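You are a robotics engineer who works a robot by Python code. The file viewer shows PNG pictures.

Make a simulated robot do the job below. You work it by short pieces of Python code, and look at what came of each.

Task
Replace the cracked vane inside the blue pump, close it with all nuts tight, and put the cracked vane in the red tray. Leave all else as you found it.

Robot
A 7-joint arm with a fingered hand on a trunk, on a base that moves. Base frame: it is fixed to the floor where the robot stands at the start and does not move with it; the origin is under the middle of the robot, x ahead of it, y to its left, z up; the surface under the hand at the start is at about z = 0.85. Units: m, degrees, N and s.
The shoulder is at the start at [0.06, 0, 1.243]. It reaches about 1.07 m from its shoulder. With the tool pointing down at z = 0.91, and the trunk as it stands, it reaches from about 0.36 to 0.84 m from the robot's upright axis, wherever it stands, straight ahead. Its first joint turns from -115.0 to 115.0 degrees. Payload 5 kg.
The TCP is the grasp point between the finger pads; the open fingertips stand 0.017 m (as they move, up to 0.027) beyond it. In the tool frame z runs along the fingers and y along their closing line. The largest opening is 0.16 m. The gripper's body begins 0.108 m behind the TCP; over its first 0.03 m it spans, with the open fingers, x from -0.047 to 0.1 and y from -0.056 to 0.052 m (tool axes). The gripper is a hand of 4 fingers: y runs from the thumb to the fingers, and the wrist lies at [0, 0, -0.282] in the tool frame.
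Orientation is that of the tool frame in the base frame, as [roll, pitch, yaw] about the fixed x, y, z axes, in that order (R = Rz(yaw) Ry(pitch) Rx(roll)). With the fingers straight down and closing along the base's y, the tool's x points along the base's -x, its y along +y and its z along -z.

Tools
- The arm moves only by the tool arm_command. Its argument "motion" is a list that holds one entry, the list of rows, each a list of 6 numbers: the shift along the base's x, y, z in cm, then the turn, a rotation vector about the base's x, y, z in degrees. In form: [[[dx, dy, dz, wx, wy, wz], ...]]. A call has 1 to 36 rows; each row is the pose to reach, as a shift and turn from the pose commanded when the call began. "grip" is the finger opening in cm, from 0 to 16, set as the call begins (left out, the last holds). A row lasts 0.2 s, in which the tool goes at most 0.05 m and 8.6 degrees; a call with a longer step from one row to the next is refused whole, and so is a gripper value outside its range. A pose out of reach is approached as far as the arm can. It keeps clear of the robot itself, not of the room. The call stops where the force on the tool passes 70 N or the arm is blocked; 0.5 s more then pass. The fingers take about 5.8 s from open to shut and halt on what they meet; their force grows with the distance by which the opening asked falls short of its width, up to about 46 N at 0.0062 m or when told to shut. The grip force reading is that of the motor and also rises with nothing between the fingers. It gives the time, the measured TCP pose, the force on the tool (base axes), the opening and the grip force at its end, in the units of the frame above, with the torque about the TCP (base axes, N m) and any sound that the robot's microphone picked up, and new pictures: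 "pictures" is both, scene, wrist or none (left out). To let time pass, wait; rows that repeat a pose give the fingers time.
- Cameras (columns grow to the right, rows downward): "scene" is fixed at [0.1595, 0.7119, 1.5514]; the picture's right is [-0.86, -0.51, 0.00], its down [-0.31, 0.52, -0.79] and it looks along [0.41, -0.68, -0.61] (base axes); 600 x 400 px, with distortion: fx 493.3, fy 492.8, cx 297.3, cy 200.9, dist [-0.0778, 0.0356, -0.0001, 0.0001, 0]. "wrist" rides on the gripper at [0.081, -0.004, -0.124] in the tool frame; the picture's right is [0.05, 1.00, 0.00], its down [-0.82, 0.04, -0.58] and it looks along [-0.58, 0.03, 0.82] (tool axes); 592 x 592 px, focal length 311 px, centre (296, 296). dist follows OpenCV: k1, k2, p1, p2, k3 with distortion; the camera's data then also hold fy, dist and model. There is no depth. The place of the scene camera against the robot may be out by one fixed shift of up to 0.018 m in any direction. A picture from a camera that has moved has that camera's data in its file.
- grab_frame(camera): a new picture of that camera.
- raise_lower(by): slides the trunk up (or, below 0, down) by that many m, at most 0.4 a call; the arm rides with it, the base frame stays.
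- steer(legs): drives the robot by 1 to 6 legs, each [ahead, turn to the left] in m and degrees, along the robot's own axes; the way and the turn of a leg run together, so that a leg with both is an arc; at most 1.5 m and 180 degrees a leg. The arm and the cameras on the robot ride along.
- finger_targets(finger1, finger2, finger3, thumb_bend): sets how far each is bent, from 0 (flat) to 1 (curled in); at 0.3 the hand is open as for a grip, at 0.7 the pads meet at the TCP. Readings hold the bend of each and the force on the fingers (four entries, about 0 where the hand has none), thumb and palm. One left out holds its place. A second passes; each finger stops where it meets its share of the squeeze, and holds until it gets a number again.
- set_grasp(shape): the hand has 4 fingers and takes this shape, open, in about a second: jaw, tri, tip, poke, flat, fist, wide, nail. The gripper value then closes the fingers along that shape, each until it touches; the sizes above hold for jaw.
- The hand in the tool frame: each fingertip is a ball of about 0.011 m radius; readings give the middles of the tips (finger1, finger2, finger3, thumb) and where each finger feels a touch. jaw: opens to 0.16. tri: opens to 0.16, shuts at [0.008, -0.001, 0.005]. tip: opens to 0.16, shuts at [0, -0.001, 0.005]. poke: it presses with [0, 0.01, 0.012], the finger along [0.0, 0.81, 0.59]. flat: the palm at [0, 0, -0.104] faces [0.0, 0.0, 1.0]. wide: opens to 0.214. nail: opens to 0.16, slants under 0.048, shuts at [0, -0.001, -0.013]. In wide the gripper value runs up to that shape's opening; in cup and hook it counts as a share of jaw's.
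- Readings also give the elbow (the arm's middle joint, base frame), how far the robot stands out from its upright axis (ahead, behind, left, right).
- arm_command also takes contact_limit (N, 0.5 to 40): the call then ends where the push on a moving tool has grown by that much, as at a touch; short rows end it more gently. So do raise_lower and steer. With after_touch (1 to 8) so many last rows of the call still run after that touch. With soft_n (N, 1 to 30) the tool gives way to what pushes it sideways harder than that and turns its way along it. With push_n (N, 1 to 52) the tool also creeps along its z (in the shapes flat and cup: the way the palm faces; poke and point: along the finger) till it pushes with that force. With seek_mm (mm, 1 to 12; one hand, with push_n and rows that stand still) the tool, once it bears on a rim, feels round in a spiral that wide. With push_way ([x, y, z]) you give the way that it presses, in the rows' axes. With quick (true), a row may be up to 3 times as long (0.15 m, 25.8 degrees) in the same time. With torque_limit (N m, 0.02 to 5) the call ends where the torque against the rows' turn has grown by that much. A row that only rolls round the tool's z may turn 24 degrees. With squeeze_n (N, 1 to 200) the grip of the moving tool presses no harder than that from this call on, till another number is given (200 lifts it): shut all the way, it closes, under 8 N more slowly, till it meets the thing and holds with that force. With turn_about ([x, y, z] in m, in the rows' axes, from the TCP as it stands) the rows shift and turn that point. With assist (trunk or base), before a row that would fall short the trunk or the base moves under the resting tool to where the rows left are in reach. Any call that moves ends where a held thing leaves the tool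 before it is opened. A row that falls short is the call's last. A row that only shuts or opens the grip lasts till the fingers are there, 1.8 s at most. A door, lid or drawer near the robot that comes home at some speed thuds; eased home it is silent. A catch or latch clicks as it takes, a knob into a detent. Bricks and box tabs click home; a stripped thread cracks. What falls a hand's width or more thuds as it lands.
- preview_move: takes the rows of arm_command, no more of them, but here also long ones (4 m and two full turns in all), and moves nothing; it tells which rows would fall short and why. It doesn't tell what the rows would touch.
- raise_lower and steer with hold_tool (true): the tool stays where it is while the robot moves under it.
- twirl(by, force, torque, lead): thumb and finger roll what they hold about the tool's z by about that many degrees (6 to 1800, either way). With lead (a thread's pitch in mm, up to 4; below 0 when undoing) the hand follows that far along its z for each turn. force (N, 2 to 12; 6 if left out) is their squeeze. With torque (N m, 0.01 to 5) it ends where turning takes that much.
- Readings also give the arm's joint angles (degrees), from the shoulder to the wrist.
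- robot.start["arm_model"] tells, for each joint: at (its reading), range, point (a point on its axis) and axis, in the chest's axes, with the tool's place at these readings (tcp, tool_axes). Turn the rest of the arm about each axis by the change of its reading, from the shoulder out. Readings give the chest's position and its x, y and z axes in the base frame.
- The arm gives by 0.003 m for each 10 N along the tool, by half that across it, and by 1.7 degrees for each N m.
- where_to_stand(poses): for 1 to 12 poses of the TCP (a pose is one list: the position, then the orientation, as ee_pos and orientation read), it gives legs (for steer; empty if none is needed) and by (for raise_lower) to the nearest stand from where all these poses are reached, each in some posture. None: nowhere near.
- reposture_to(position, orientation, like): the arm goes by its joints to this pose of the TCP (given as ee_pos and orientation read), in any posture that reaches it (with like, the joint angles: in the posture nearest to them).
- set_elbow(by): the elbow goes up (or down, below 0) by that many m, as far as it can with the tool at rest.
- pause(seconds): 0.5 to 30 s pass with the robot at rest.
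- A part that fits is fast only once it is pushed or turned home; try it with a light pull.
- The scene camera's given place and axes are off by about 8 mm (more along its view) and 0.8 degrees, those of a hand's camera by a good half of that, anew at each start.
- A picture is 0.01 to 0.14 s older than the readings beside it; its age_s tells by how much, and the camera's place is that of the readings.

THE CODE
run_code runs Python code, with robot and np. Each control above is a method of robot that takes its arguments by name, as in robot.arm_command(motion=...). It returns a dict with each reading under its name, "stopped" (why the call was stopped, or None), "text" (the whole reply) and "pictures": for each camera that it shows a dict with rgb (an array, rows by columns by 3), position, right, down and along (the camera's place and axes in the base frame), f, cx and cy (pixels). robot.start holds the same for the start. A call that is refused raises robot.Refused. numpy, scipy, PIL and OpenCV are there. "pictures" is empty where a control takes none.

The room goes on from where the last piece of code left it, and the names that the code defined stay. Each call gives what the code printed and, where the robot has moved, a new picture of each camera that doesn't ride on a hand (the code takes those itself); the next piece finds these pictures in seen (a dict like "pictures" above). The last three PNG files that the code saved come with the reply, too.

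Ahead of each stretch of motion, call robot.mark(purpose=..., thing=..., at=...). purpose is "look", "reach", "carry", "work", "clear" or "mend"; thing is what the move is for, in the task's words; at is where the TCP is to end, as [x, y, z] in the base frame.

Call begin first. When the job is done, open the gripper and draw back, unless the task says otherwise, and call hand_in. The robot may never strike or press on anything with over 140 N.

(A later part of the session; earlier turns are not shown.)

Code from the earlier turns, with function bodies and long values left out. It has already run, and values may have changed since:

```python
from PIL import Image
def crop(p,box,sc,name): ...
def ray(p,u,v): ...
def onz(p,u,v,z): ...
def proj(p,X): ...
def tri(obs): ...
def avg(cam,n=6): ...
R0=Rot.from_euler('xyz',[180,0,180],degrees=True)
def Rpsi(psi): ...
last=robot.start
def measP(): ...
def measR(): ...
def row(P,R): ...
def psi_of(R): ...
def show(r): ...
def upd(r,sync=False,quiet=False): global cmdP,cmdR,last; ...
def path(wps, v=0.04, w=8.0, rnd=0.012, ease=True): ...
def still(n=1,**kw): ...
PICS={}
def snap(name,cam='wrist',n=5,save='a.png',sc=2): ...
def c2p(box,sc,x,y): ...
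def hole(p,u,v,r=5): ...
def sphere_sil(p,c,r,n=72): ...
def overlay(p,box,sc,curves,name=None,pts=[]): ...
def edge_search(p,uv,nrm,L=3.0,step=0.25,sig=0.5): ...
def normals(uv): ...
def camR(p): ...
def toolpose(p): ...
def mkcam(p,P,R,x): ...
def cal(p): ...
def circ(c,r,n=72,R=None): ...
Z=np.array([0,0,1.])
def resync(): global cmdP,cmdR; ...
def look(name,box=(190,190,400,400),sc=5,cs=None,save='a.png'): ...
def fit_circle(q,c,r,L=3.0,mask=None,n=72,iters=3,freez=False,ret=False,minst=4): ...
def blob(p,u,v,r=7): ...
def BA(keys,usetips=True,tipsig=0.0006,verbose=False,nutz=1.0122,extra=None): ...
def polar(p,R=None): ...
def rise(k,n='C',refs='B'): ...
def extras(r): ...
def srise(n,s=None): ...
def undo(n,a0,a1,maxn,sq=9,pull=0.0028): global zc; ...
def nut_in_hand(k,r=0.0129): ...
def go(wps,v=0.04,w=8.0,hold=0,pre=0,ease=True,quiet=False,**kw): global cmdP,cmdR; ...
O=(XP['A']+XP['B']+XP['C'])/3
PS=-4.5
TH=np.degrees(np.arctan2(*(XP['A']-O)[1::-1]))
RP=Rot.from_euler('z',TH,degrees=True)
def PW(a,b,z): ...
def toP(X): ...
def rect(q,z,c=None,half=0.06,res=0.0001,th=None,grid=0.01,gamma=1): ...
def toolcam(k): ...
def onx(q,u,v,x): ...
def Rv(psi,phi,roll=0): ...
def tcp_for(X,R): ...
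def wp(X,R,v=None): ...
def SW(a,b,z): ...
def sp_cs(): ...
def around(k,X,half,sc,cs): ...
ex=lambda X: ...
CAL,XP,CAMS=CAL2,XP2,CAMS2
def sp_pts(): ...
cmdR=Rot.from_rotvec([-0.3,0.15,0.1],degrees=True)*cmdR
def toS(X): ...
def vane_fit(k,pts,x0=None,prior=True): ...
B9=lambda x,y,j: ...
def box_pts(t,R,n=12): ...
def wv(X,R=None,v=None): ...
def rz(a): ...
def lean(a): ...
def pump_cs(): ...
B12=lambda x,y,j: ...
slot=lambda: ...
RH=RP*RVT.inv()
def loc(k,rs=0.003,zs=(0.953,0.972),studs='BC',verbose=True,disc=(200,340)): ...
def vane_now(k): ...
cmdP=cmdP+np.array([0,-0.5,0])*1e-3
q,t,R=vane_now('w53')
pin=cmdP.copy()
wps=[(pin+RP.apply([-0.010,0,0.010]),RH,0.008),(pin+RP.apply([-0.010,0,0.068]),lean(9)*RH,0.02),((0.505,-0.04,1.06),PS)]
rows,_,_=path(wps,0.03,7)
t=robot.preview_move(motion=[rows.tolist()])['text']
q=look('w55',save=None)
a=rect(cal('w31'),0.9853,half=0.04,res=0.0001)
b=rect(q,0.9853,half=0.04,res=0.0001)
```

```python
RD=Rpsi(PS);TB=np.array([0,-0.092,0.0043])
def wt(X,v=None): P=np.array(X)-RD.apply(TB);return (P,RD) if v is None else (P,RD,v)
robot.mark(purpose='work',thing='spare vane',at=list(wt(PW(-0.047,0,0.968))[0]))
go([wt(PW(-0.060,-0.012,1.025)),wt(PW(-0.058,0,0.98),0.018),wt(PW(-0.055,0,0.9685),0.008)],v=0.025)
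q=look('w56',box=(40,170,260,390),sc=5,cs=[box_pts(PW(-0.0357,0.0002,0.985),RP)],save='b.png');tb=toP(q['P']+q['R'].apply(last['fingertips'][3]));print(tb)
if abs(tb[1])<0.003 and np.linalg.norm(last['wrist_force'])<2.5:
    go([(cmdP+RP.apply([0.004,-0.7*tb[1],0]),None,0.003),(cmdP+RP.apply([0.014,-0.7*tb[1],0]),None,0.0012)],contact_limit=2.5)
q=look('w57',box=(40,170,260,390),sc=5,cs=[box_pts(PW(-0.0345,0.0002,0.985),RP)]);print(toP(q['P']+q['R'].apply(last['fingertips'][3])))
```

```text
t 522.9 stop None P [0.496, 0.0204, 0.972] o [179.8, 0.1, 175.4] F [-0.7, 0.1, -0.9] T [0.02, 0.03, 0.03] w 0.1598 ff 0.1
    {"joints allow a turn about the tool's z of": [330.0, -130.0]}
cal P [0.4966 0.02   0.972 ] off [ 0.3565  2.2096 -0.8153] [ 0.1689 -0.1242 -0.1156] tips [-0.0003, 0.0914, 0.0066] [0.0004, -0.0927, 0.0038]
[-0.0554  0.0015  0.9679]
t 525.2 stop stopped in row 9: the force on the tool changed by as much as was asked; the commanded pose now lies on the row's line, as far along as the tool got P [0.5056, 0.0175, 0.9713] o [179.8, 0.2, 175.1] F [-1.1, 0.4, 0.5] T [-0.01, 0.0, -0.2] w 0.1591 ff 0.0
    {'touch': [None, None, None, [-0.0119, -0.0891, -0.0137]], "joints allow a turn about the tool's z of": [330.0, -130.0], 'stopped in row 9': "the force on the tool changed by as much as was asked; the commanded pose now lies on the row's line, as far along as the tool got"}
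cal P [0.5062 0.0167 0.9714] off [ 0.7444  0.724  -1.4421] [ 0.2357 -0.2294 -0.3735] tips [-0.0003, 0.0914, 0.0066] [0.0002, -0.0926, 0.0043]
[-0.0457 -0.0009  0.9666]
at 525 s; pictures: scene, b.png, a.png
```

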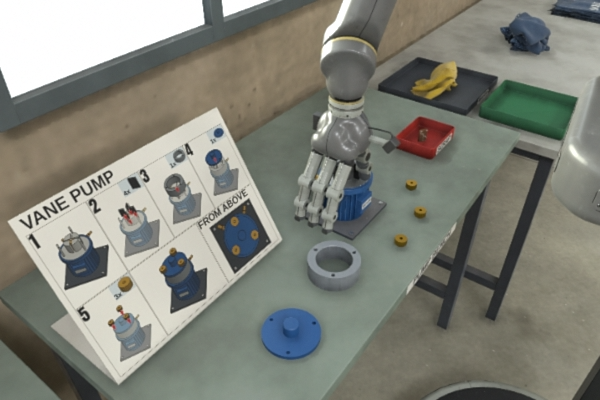

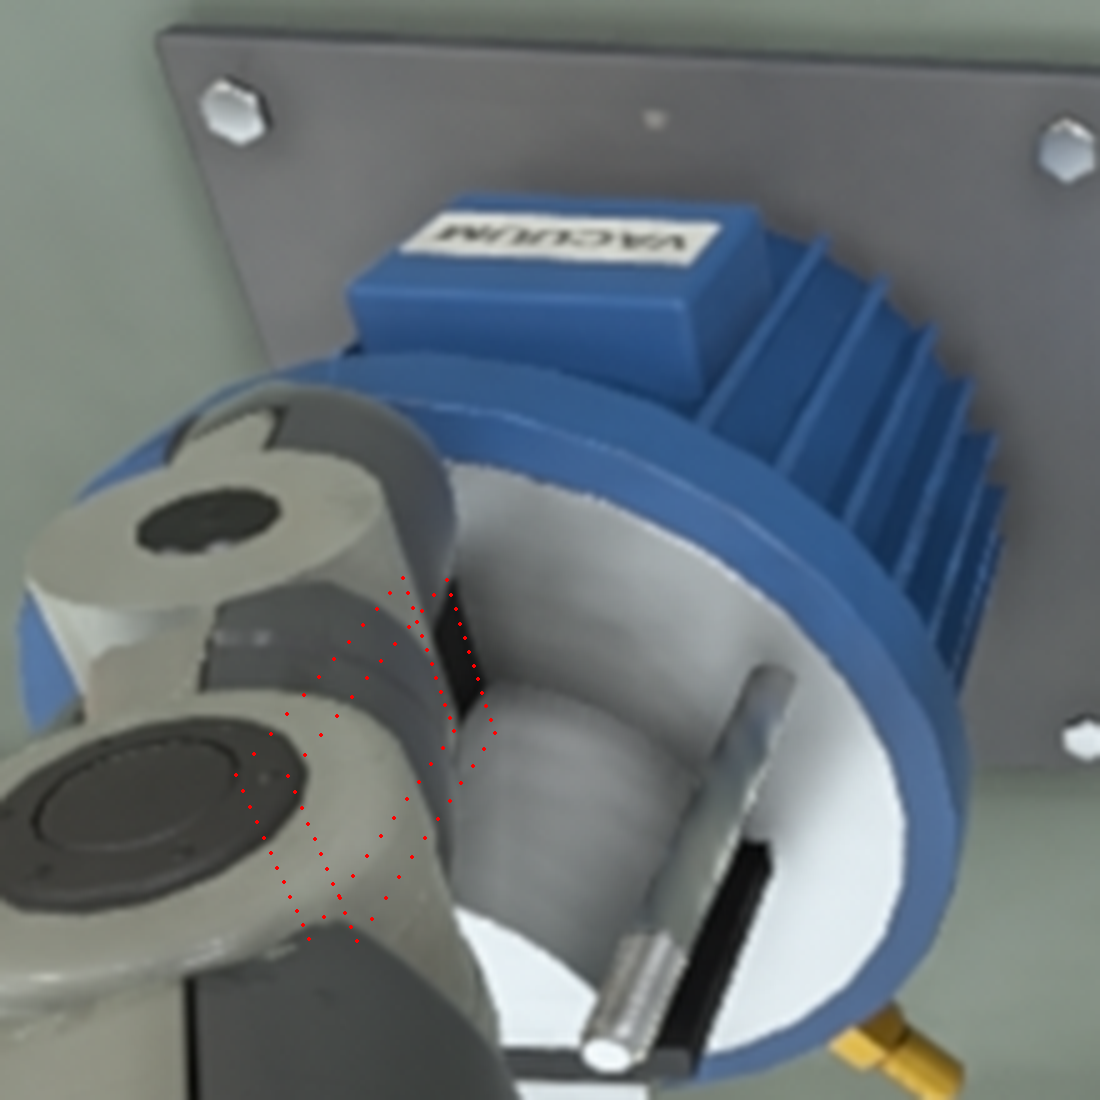

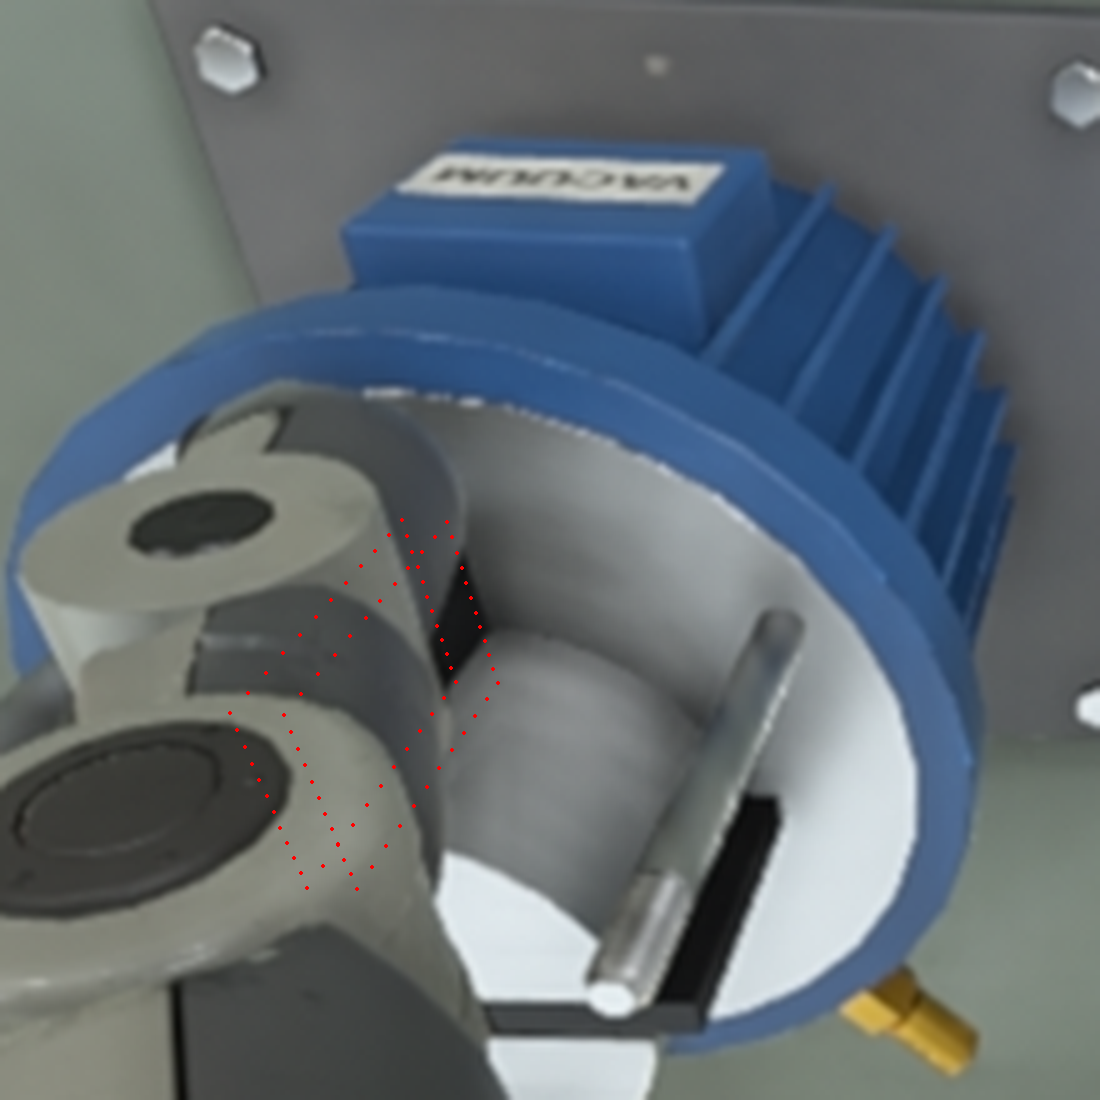

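```python
B0=cmdP+cmdR.apply(TB);RL=lean(-9)*RD
go([(B0+RP.apply([-0.0008,0.0008,0.0005])-RL.apply(TB),RL),(B0+RP.apply([0.005,0.0008,0.0005])-RL.apply(TB),RL,0.0012)],w=4,contact_limit=3)
q=look('w58',box=(40,170,260,390),sc=5,cs=[box_pts(PW(-0.0345,0.0002,0.985),RP)]);print(toP(q['P']+q['R'].apply(last['fingertips'][3])))
if last.get('touch') and last['touch'][3]: print('touch',toP(q['P']+q['R'].apply(last['touch'][3])))
```

```text
t 527.3 stop stopped in row 8: the force on the tool changed by as much as was asked; the commanded pose now lies on the row's line, as far along as the tool got P [0.5067, 0.0161, 0.9721] o [-179.8, 9.1, 175.0] F [-2.1, 0.4, 1.2] T [-0.02, -0.01, -0.26] w 0.1597 ff 0.0
    {'touch': [None, None, None, [-0.0107, -0.0927, 0.0059]], "joints allow a turn about the tool's z of": [340.0, -160.0], 'stopped in row 8': "the force on the tool changed by as much as was asked; the commanded pose now lies on the row's line, as far along as the tool got"}
cal P [0.5063 0.0163 0.9726] off [-0.4464 -0.3587 -0.6685] [-0.0958 -0.0668 -0.5372] tips [-0.0003, 0.0914, 0.0066] [-0.0007, -0.0928, 0.0034]
[-0.0445 -0.0015  0.9695]
touch [-0.0342 -0.0015  0.9686]
at 527 s; pictures: scene, a.png
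```

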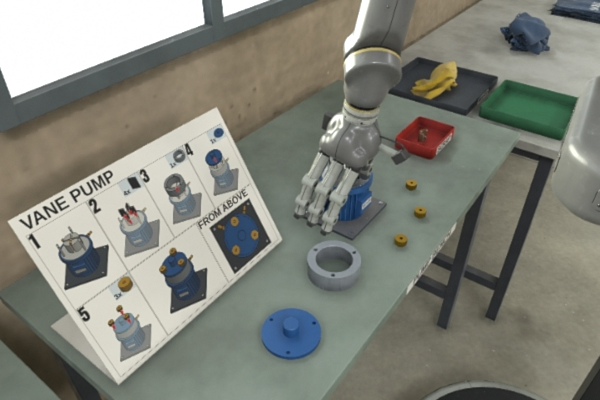

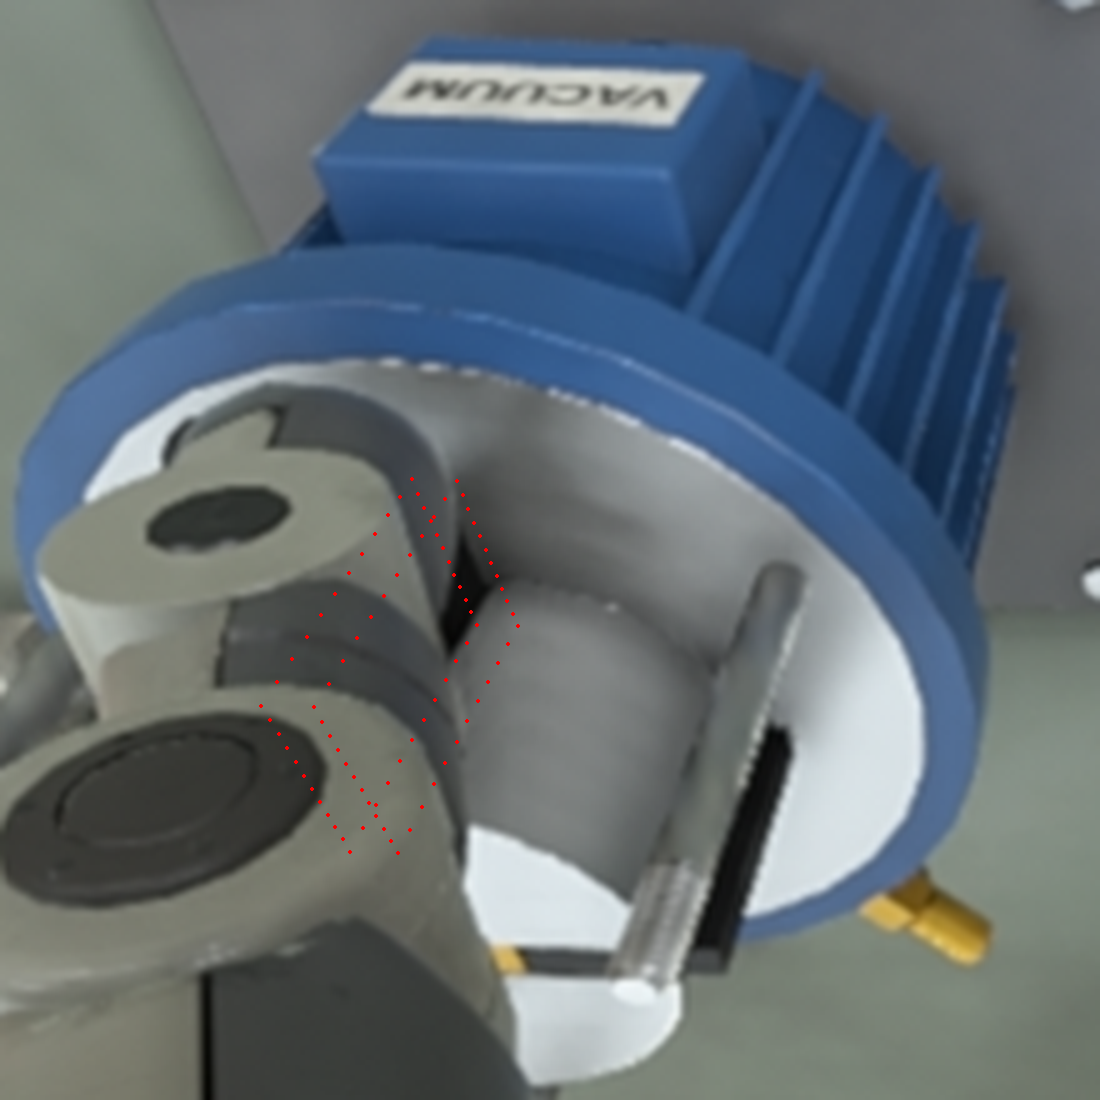

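```python
robot.mark(purpose='reach',thing='grey ring of the blue pump',at=[0.4712,0.0990,0.8785])
RG=np.array([0.4712,0.0992,0.8790])
go([(cmdP+RP.apply([-0.014,0,0]),RL,0.008),((0.475,0.06,0.965),PS,0.025),((*RG[:2],0.93),PS,0.025),(RG,PS,0.014)],grip=13.4)
q=look('w59',box=(40,130,560,400),sc=2.6,cs=[],save='b.png')
c,r_=fit_circle(q,np.array([*RG[:2],0.886]),0.0505,L=4,mask=lambda uv,c:uv[:,1]>c[1]-30,n=144);print(c,r_,q['R'].inv().apply(c-q['P']),last['fingertips'])
```

```text
t 530.0 stop None P [0.4705, 0.0988, 0.8784] o [179.9, 0.4, 175.4] F [0.6, 0.4, -0.6] T [0.01, -0.01, -0.02] w 0.1346 ff 0.1
    {"joints allow a turn about the tool's z of": [320.0, -160.0]}
cal P [0.4708 0.0997 0.8776] off [-0.3989  0.4551 -1.4238] [ 0.0763 -0.3906 -0.1315] tips [0.0, 0.0779, 0.0065] [-0.0004, -0.0787, 0.0045]
[0.4713 0.1002 0.886 ] 0.050596438820829745 [-0.0005  0.0006 -0.0084] [[0.0306, 0.0763, 0.0054], [0.0, 0.0779, 0.0065], [-0.0299, 0.0775, 0.0058], [-0.0004, -0.0787, 0.0045]]
at 530 s; pictures: scene, b.png
```

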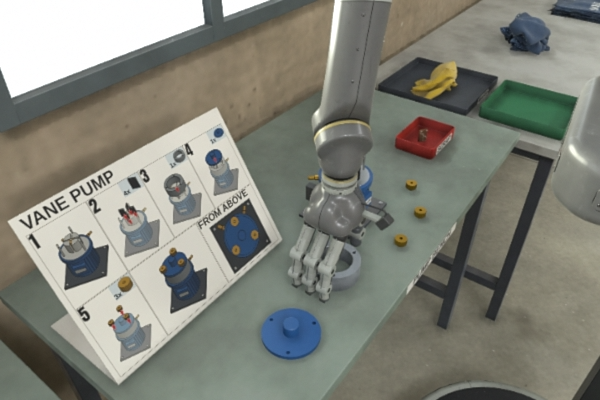

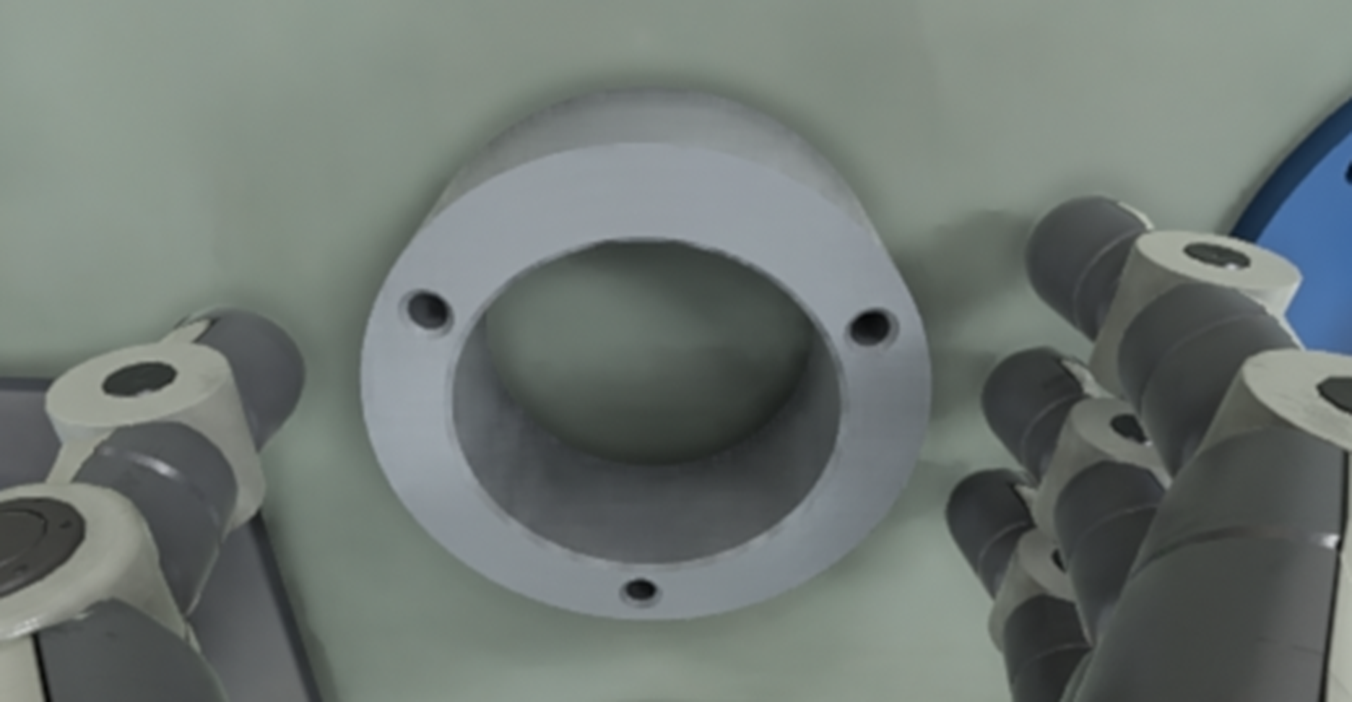

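```python
still(4,grip=0,squeeze_n=28);print(last['fingertips'])
snap('w60',save=None)
def holes_in_hand(k,zt,rh=0.0034,guess=None,L=3):
    q=mkcam(PICS[k],np.zeros(3),R0,CAL);H=[]
    for j,t in enumerate(np.radians([0,120,240])):
        c0=np.array([0.0431*np.cos(t),0.0431*np.sin(t),zt]) if guess is None else guess[j]
        u,v=hole(q,*proj(q,c0)[0],11);c,r=fit_circle(q,onz(q,u,v,zt),rh,L=L,n=36);H.append(c)
    H=np.array(H);c=H.mean(0);yaw=np.degrees(np.angle(np.sum(((H-c)[:,0]+1j*(H-c)[:,1])*np.exp(-1j*np.radians([0,120,240])))))
    print(k,'centre',c*1e3,'yaw',yaw,'radii',np.linalg.norm(H-c,axis=1)*1e3);return c,yaw,H
def rim_in_hand(k,zt):
    q=mkcam(PICS[k],np.zeros(3),R0,CAL);c,r=fit_circle(q,np.array([0,0,zt]),0.0505,L=4,n=144,minst=2);print(k,'rim',c*1e3,r*1e3);return c
for k in('w34','w35','w60'): cH,yH,H=holes_in_hand(k,0.0075);rim_in_hand(k,0.0084)
robot.mark(purpose='carry',thing='grey ring of the blue pump',at=[*O[:2],0.978])
PR=TH-yH+0.1;xy=(O-rz(PR).apply(cH))[:2];print(PR,xy)
if last['finger_force']>20 and abs(yH)<3 and np.hypot(*cH[:2])<0.004:
    go([((*RG[:2],0.93),PS,0.02),((0.48,0.085,1.05),PS,0.035),((0.535,-0.055,1.068),PR,0.035),((*xy,1.056),PR,0.02),((*xy,1.041),PR,0.008)])
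def top_cs(): return [circ(PW(0.0067,0,0.9855),0.028,60),circ(PW(0,0,0.9497),0.0505,90),np.array([PW(0.0067+a,b,0.9855) for a in(-0.0031,0.0031) for b in(-0.0031,0.0031,-0.0102,0.0102)])]
q=look('w61',box=(150,130,430,410),sc=4.5,cs=top_cs());crop(snap('s61','scene',n=8,save=None),(300,110,400,210),10,'c.png')
```

```text
t 533.1 stop None P [0.4706, 0.099, 0.8782] o [179.8, 0.4, 175.4] F [-1.1, -1.9, -0.5] T [0.05, 0.03, 0.01] w 0.0883 ff 27.9
    {'mean force': [0.14, -0.13, -0.12], 'touch': [[0.0265, 0.0425, 0.0061], [0.0003, 0.0499, 0.0056], [-0.0265, 0.0443, 0.0059], [0.0001, -0.0502, 0.0043]], "joints allow a turn about the tool's z of": [320.0, -160.0]}
[[0.0304, 0.0503, 0.0057], [-0.0001, 0.0586, 0.0055], [-0.0296, 0.0508, 0.0068], [-0.0001, -0.059, 0.0045]]
w34 centre [0.0854 0.4766 7.5   ] yaw -0.46668651408749645 radii [42.5815 42.3429 42.3815]
w34 rim [0.3779 0.5877 8.4   ] 50.53692909641877
w35 centre [0.1773 0.5131 7.5   ] yaw -0.44108105410491116 radii [42.5766 42.4007 42.4297]
w35 rim [0.4476 0.6101 8.4   ] 50.598562707426986
w60 centre [0.1585 0.3226 7.5   ] yaw 0.03433410838020344 radii [42.4466 42.5576 42.5644]
w60 rim [0.3964 0.3922 8.4   ] 50.62446960472444
-4.507545875193751 [ 0.5436 -0.0787]
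t 536.4 stop None P [0.5425, -0.079, 1.0401] o [-179.9, 0.0, 175.5] F [0.2, 0.3, -3.7] T [0.0, 0.0, 0.0] w 0.0883 ff 27.7
    {'touch': [[0.0259, 0.0443, 0.0057], [-0.0002, 0.0504, 0.0055], [-0.0264, 0.0441, 0.0063], [-0.0005, -0.0503, 0.0037]], "joints allow a turn about the tool's z of": [350.0, -110.0]}
cal P [ 0.5422 -0.079   1.0405] off [-1.4231 -0.3851 -0.4973] [-0.1542 -0.0696  0.0244] tips [-0.0001, 0.0586, 0.0055] [-0.0001, -0.059, 0.0045]
at 536 s; pictures: scene, a.png, c.png
```

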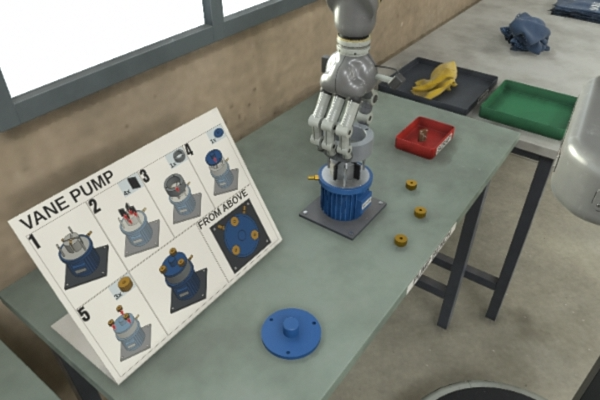

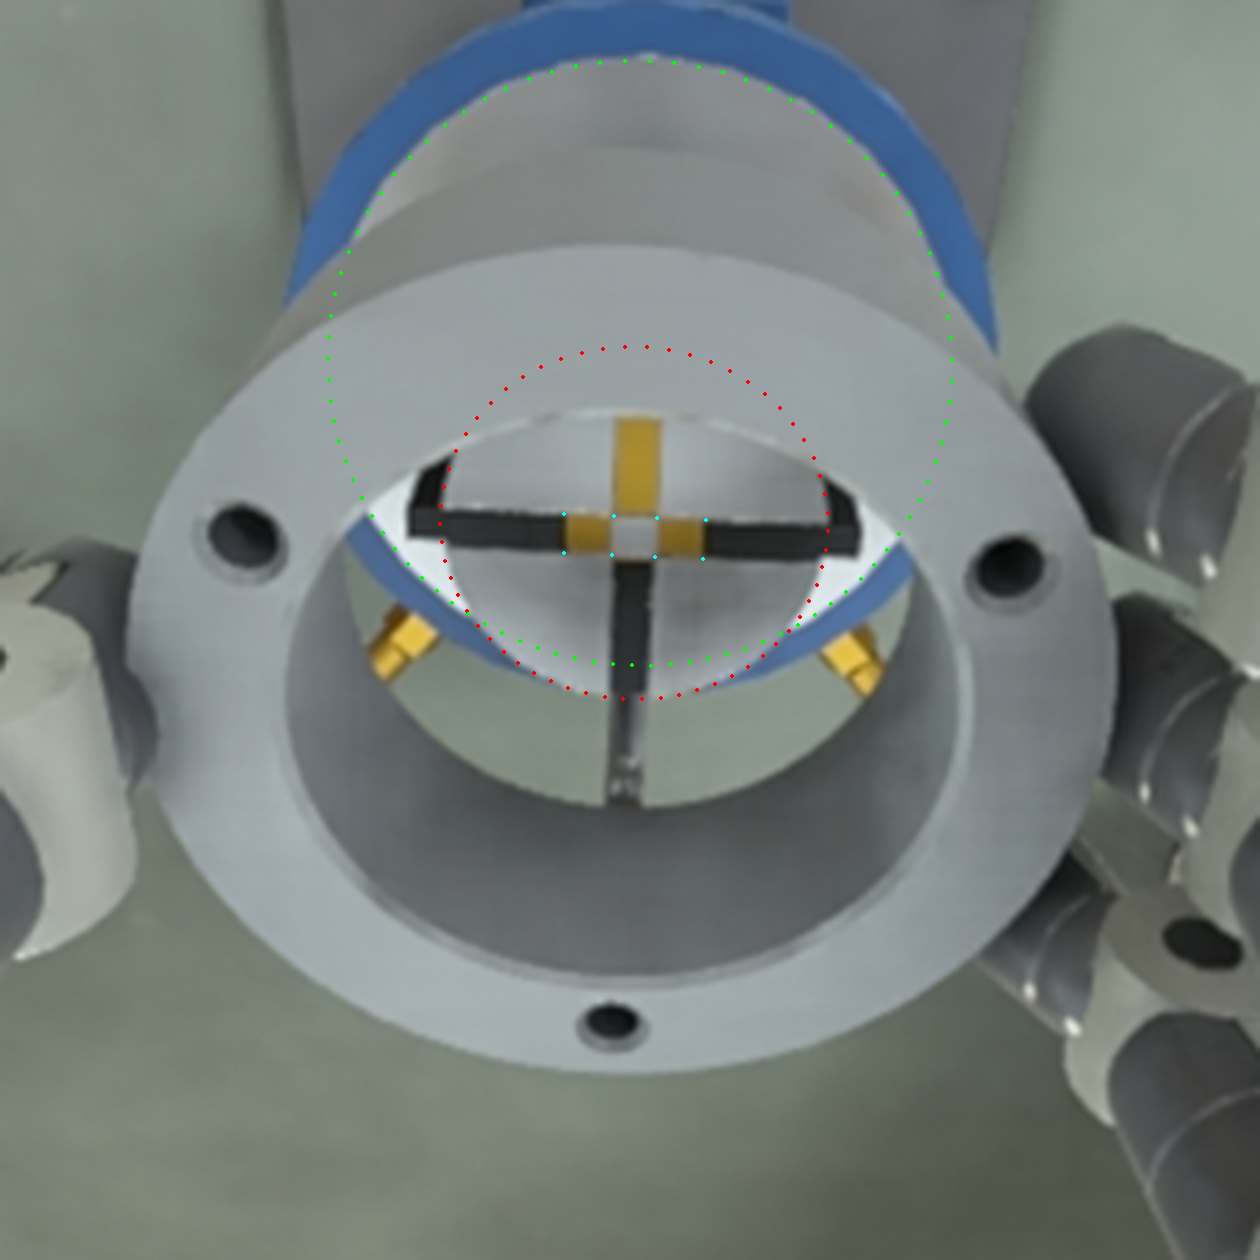

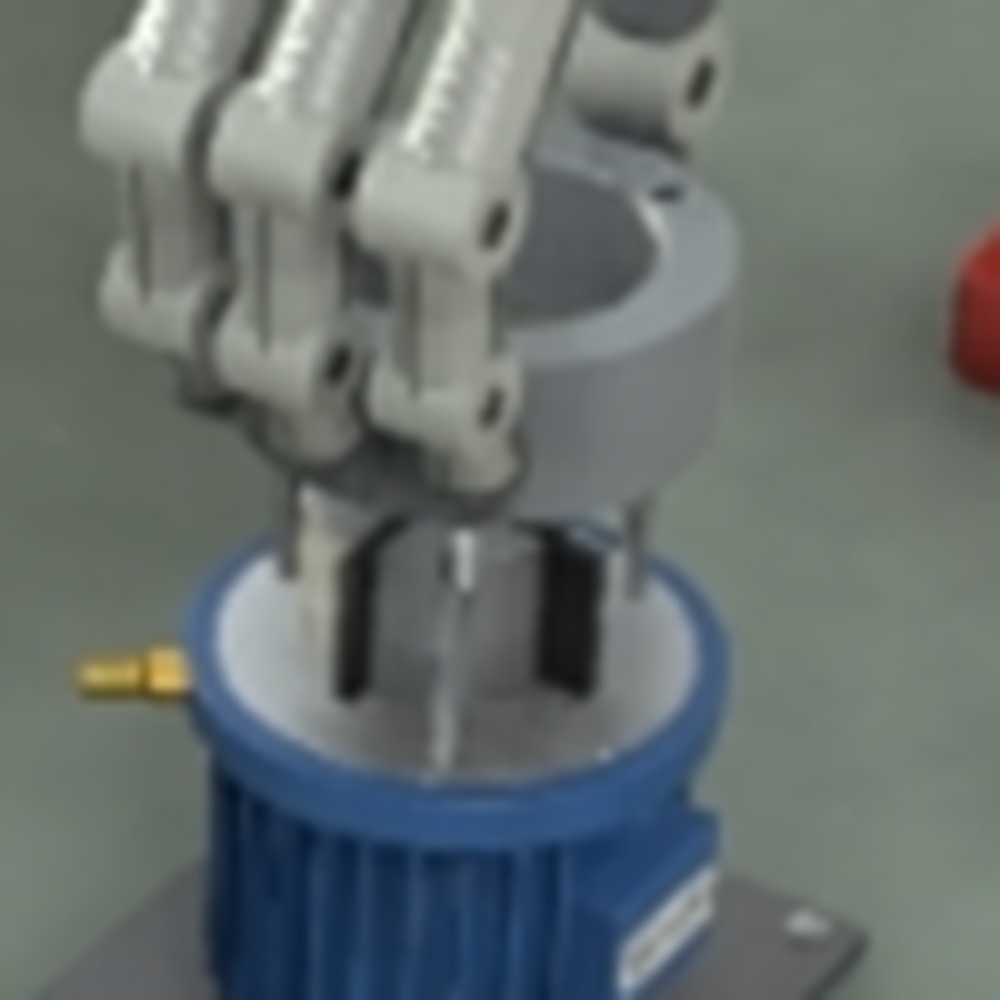

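```python
cmdP=cmdP+np.array([-1.2,-0.3,-0.4])*1e-3
r=go([((*xy,1.038),PR,0.002),((*xy,1.028),PR,0.002),((*xy,1.017),PR,0.004)],contact_limit=4)
q=look('w62',box=(150,130,430,410),sc=4.5,cs=top_cs())
```

```text
t 538.4 stop stopped in row 7: the force on the tool changed by as much as was asked; the commanded pose now lies on the row's line, as far along as the tool got P [0.5441, -0.0778, 1.0328] o [-179.9, 0.1, 175.5] F [-2.0, 0.8, -2.7] T [0.04, 0.01, -0.01] w 0.0883 ff 27.9
    {'touch': [[0.0259, 0.0445, 0.0055], [-0.0001, 0.0498, 0.006], [-0.0257, 0.0438, 0.0059], [-0.0001, -0.0494, 0.0044]], "joints allow a turn about the tool's z of": [350.0, -110.0], 'stopped in row 7': "the force on the tool changed by as much as was asked; the commanded pose now lies on the row's line, as far along as the tool got"}
cal P [ 0.5451 -0.0774  1.0331] off [1.4942 1.2502 0.3451] [-0.0849 -0.1316  0.039 ] tips [-0.0001, 0.0586, 0.0055] [-0.0001, -0.059, 0.0045]
at 538 s; pictures: scene, a.png
```

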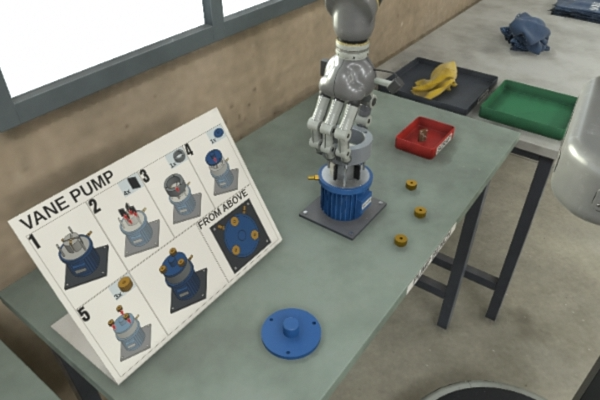

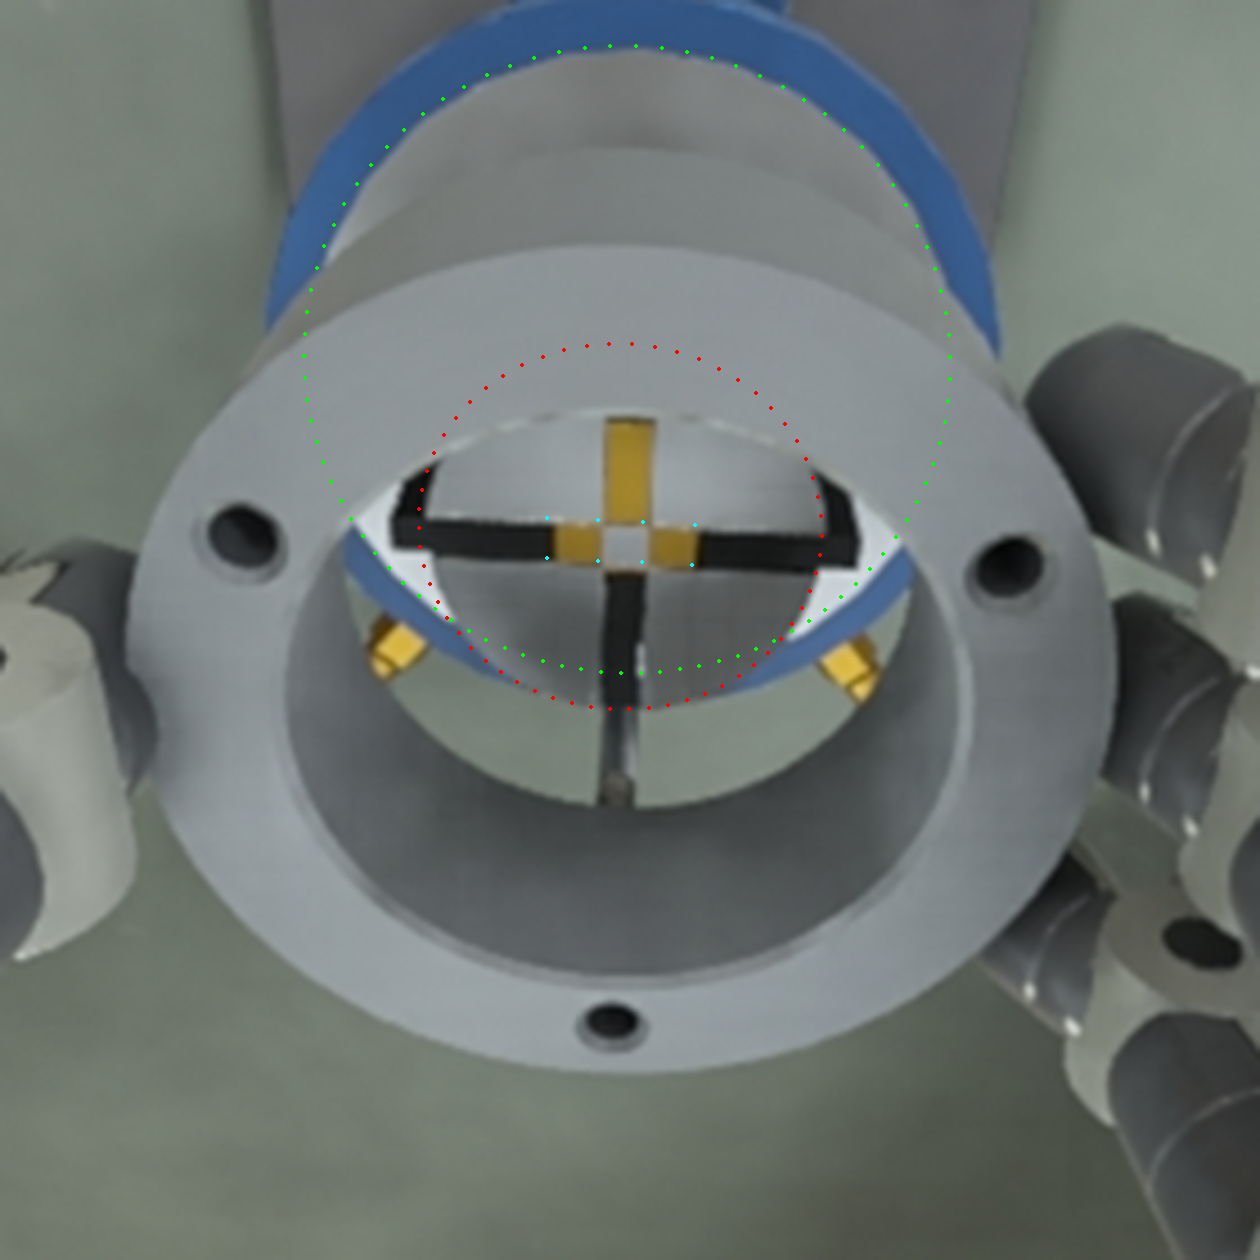

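```python
cmdP=cmdP+np.array([0.8,0.3,0])*1e-3
r=go([((*xy,1.0322),PR,0.001),((*xy,1.028),PR,0.002),((*xy,1.018),PR,0.004)],contact_limit=9,hold=2)
q=look('w63',box=(150,130,430,410),sc=4.5,cs=top_cs())
```

```text
t 540.3 stop None P [0.5443, -0.0792, 1.0153] o [-179.8, 0.1, 175.4] F [-0.6, -1.4, -3.8] T [-0.01, -0.02, -0.04] w 0.0883 ff 28.4
    {'mean force': [-0.13, -1.15, -4.17], 'touch': [[0.0261, 0.0435, 0.0052], [0.0002, 0.0503, 0.0059], [-0.0264, 0.0438, 0.0053], [0.0002, -0.05, 0.0041]], "joints allow a turn about the tool's z of": [350.0, -110.0]}
cal P [ 0.5437 -0.0783  1.0156] off [ 0.1001  0.3151 -2.4298] [-0.1845 -0.0931 -0.0702] tips [-0.0001, 0.0586, 0.0055] [-0.0001, -0.059, 0.0045]
at 540 s; pictures: scene, a.png
```

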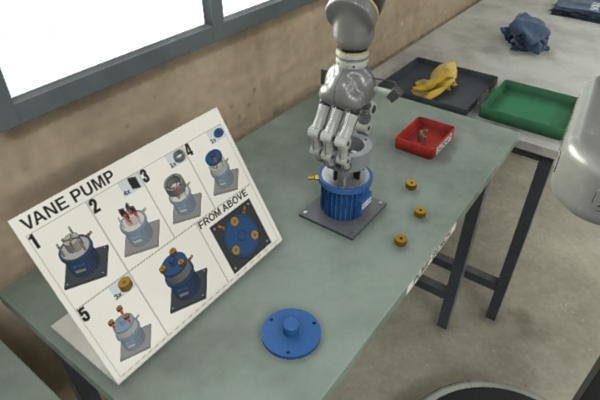

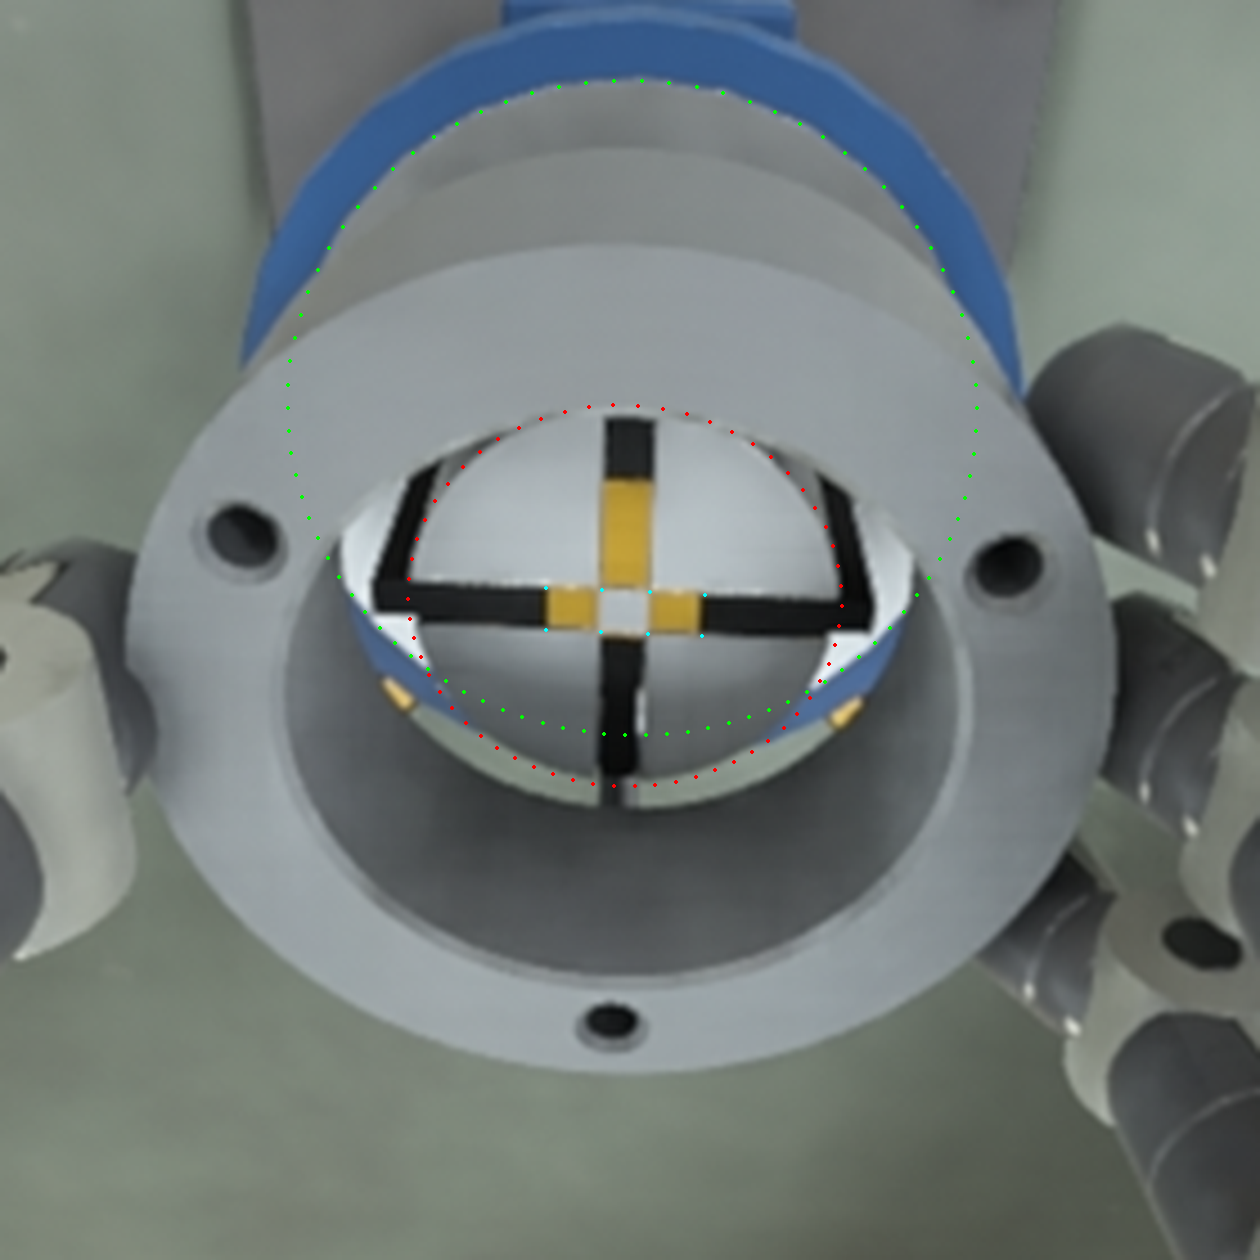

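```python
cmdP=cmdP+np.array([0,0.3,-1.2])*1e-3
r=go([((*xy,1.008),PR,0.002),((*xy,0.984),PR,0.004),((*xy,0.974),PR,0.002)],contact_limit=7)
q=look('w64',box=(150,130,430,410),sc=4.5,cs=top_cs())
```

```text
t 544.4 stop stopped in row 17: the force on the tool changed by as much as was asked; the commanded pose now lies on the row's line, as far along as the tool got P [0.5435, -0.0799, 0.9784] o [180.0, 0.1, 175.4] F [-0.9, 0.6, -1.8] T [0.11, -0.04, -0.06] w 0.0882 ff 27.6
    {'touch': [[0.0256, 0.0437, 0.0064], [0.0004, 0.0507, 0.0059], [-0.0266, 0.0443, 0.0052], [0.0001, -0.0498, 0.0036]], "joints allow a turn about the tool's z of": [340.0, -110.0], 'stopped in row 17': "the force on the tool changed by as much as was asked; the commanded pose now lies on the row's line, as far along as the tool got"}
cal P [ 0.5438 -0.0794  0.9782] off [ 0.1785 -0.7886 -0.2382] [ 0.0145 -0.166  -0.0968] tips [-0.0001, 0.0586, 0.0055] [-0.0001, -0.059, 0.0045]
at 544 s; pictures: scene, a.png
```

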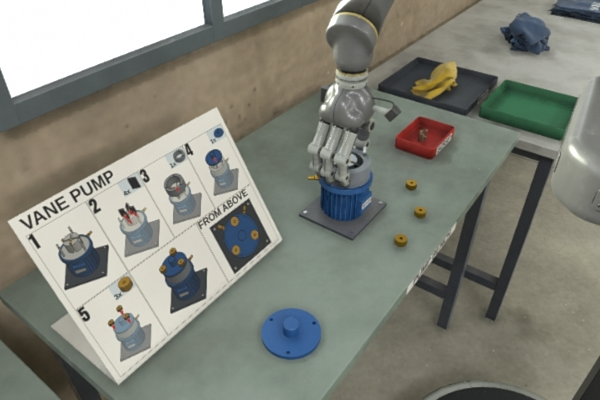

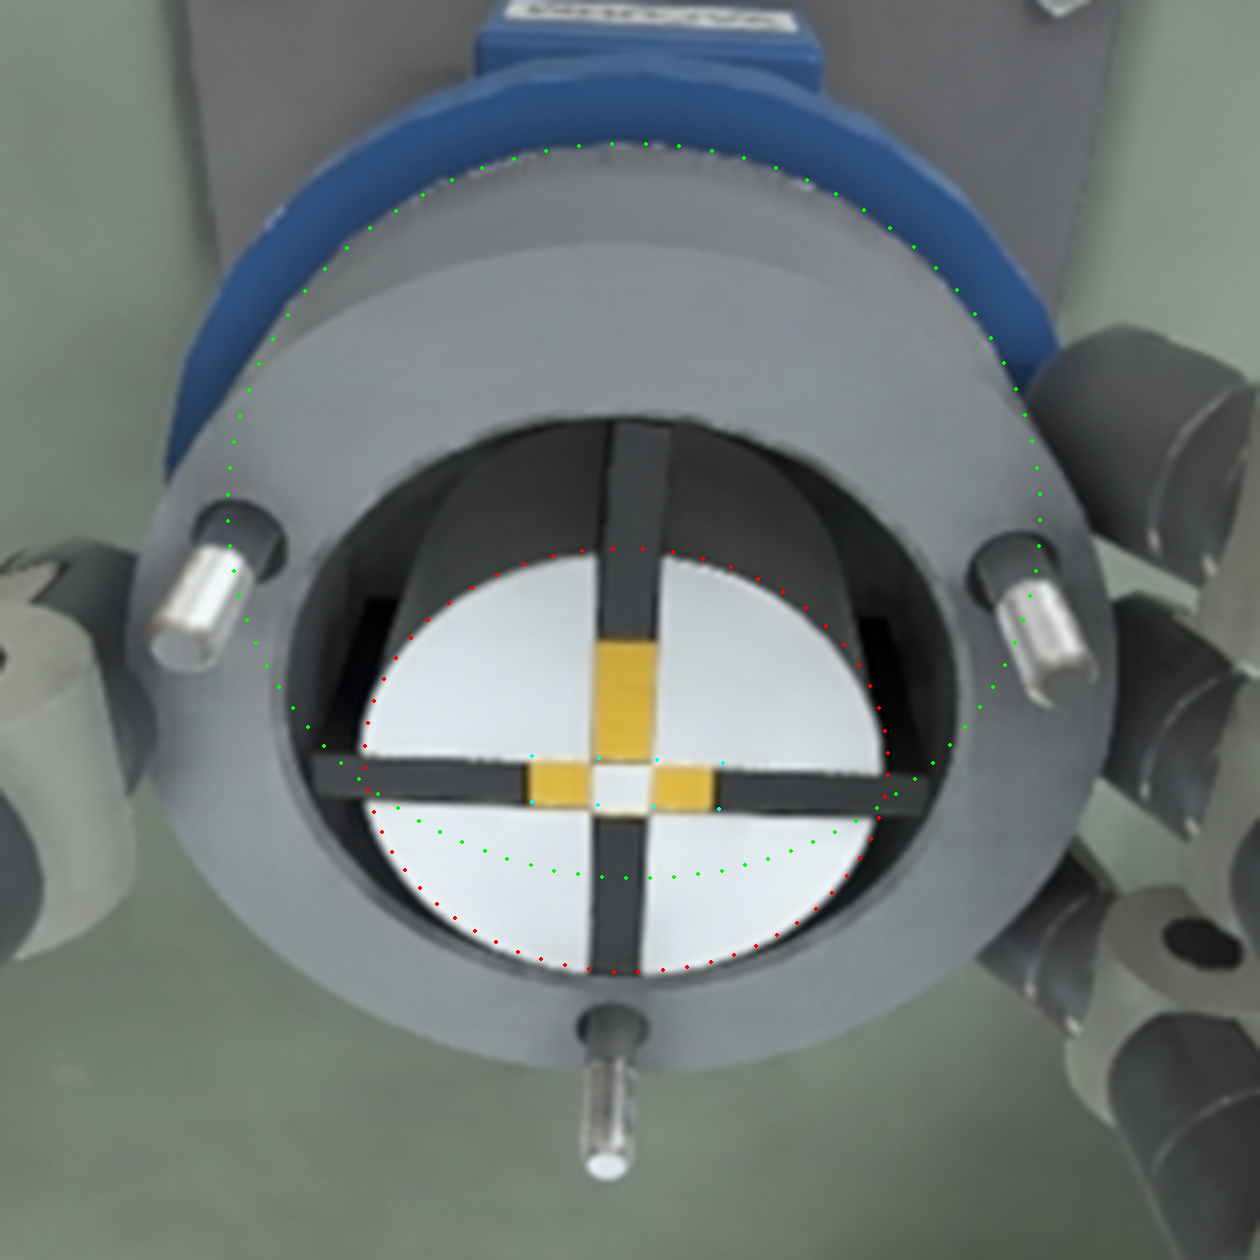

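```python
robot.mark(purpose='clear',thing='grey ring of the blue pump',at=[*xy,1.05])
go([(cmdP-Z*0.0009,PR)],grip=12.6,ease=False,hold=5)
q=look('w65',box=(150,130,430,410),sc=4.5,cs=[],save=None)
assert not last.get('touch')
go([((*xy,1.03),PR,0.025),((0.535,-0.045,1.06),PR)])
robot.mark(purpose='reach',thing='cover of the blue pump',at=[0.461,0.27,0.8785])
upd(robot.set_grasp(shape='tip'))
q=look('w66',save=None);Image.fromarray(np.hstack([rect(cal(k),0.9853,half=0.06,res=0.00015) for k in('w31','w66')])).save('b.png')
q=cal('w30');c,yw,H=holes_in_hand('w30',-0.0185,0.0036);CC=q['P']+(q['R']*R0.inv()).apply(c);PC=psi_of(q['R'])+yw;print(CC,PC)
for k in('w27','w28'): holes_in_hand(k,-0.0195,0.0036)
go([((0.49,0.14,1.03),PS),((*CC[:2],0.935),PS),((*CC[:2],0.903),PS,0.014)],v=0.03,grip=4.4)
q=look('w67',box=(170,130,420,380),cs=[circ([*CC[:2],0.858],0.0505,90),circ([*CC[:2],0.88],0.014,40)])
```

```text
t 547.0 stop None P [0.5442, -0.0789, 0.9769] o [-180.0, 0.2, 175.5] F [-0.6, -0.6, -0.1] T [0.03, -0.01, 0.03] w 0.1231 ff 0.0
    {'mean force': [-0.24, 0.1, -0.13], "joints allow a turn about the tool's z of": [340.0, -110.0]}
cal P [ 0.5439 -0.0792  0.9767] off [ 0.2675 -0.4982 -0.8452] [-0.0499 -0.1542 -0.0121] tips [-0.0008, 0.0737, 0.006] [0.0001, -0.0748, 0.0042]
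t 548.5 stop None P [0.5349, -0.0448, 1.0595] o [-179.9, 0.2, 175.5] F [-0.3, 0.8, 0.3] T [-0.01, -0.01, 0.0] w 0.1231 ff 0.0
    {"joints allow a turn about the tool's z of": [360.0, -110.0]}
t 549.4 stop None P [0.5348, -0.0449, 1.0594] o [-180.0, 0.2, 175.5] F [0.6, -0.4, 0.0] T [0.01, -0.02, 0.02] w 0.16 ff 0.1
cal P [ 0.5351 -0.0451  1.0595] off [ 0.0652 -0.0996 -0.5115] [-0.0629 -0.123   0.0107] tips [-0.0002, 0.0904, 0.0073] [0.0001, -0.0914, 0.0051]
w30 centre [  1.5107  -1.7618 -18.5   ] yaw 0.014280244025809843 radii [42.7092 42.7635 42.7452]
[0.4621 0.2679 0.858 ] -4.2701957635496886
w27 centre [  0.7092   0.3418 -19.5   ] yaw 0.16184420377884023 radii [42.8902 42.8697 42.7712]
w28 centre [  0.7099   0.3355 -19.5   ] yaw 0.1889008738478871 radii [42.8335 42.8727 42.7643]
t 553.1 stop None P [0.4614, 0.2691, 0.9011] o [-180.0, 0.2, 175.5] F [-0.1, -0.1, -0.2] T [0.0, -0.03, -0.02] w 0.0442 ff 0.0
    {"joints allow a turn about the tool's z of": [300.0, -160.0]}
cal P [0.4614 0.2692 0.9016] off [-0.6893  1.2861 -1.3606] [-0.0696 -0.1944  0.0242] tips [0.0007, 0.0323, 0.006] [-0.0003, -0.034, 0.0038]
at 553 s; pictures: scene, b.png, a.png
```

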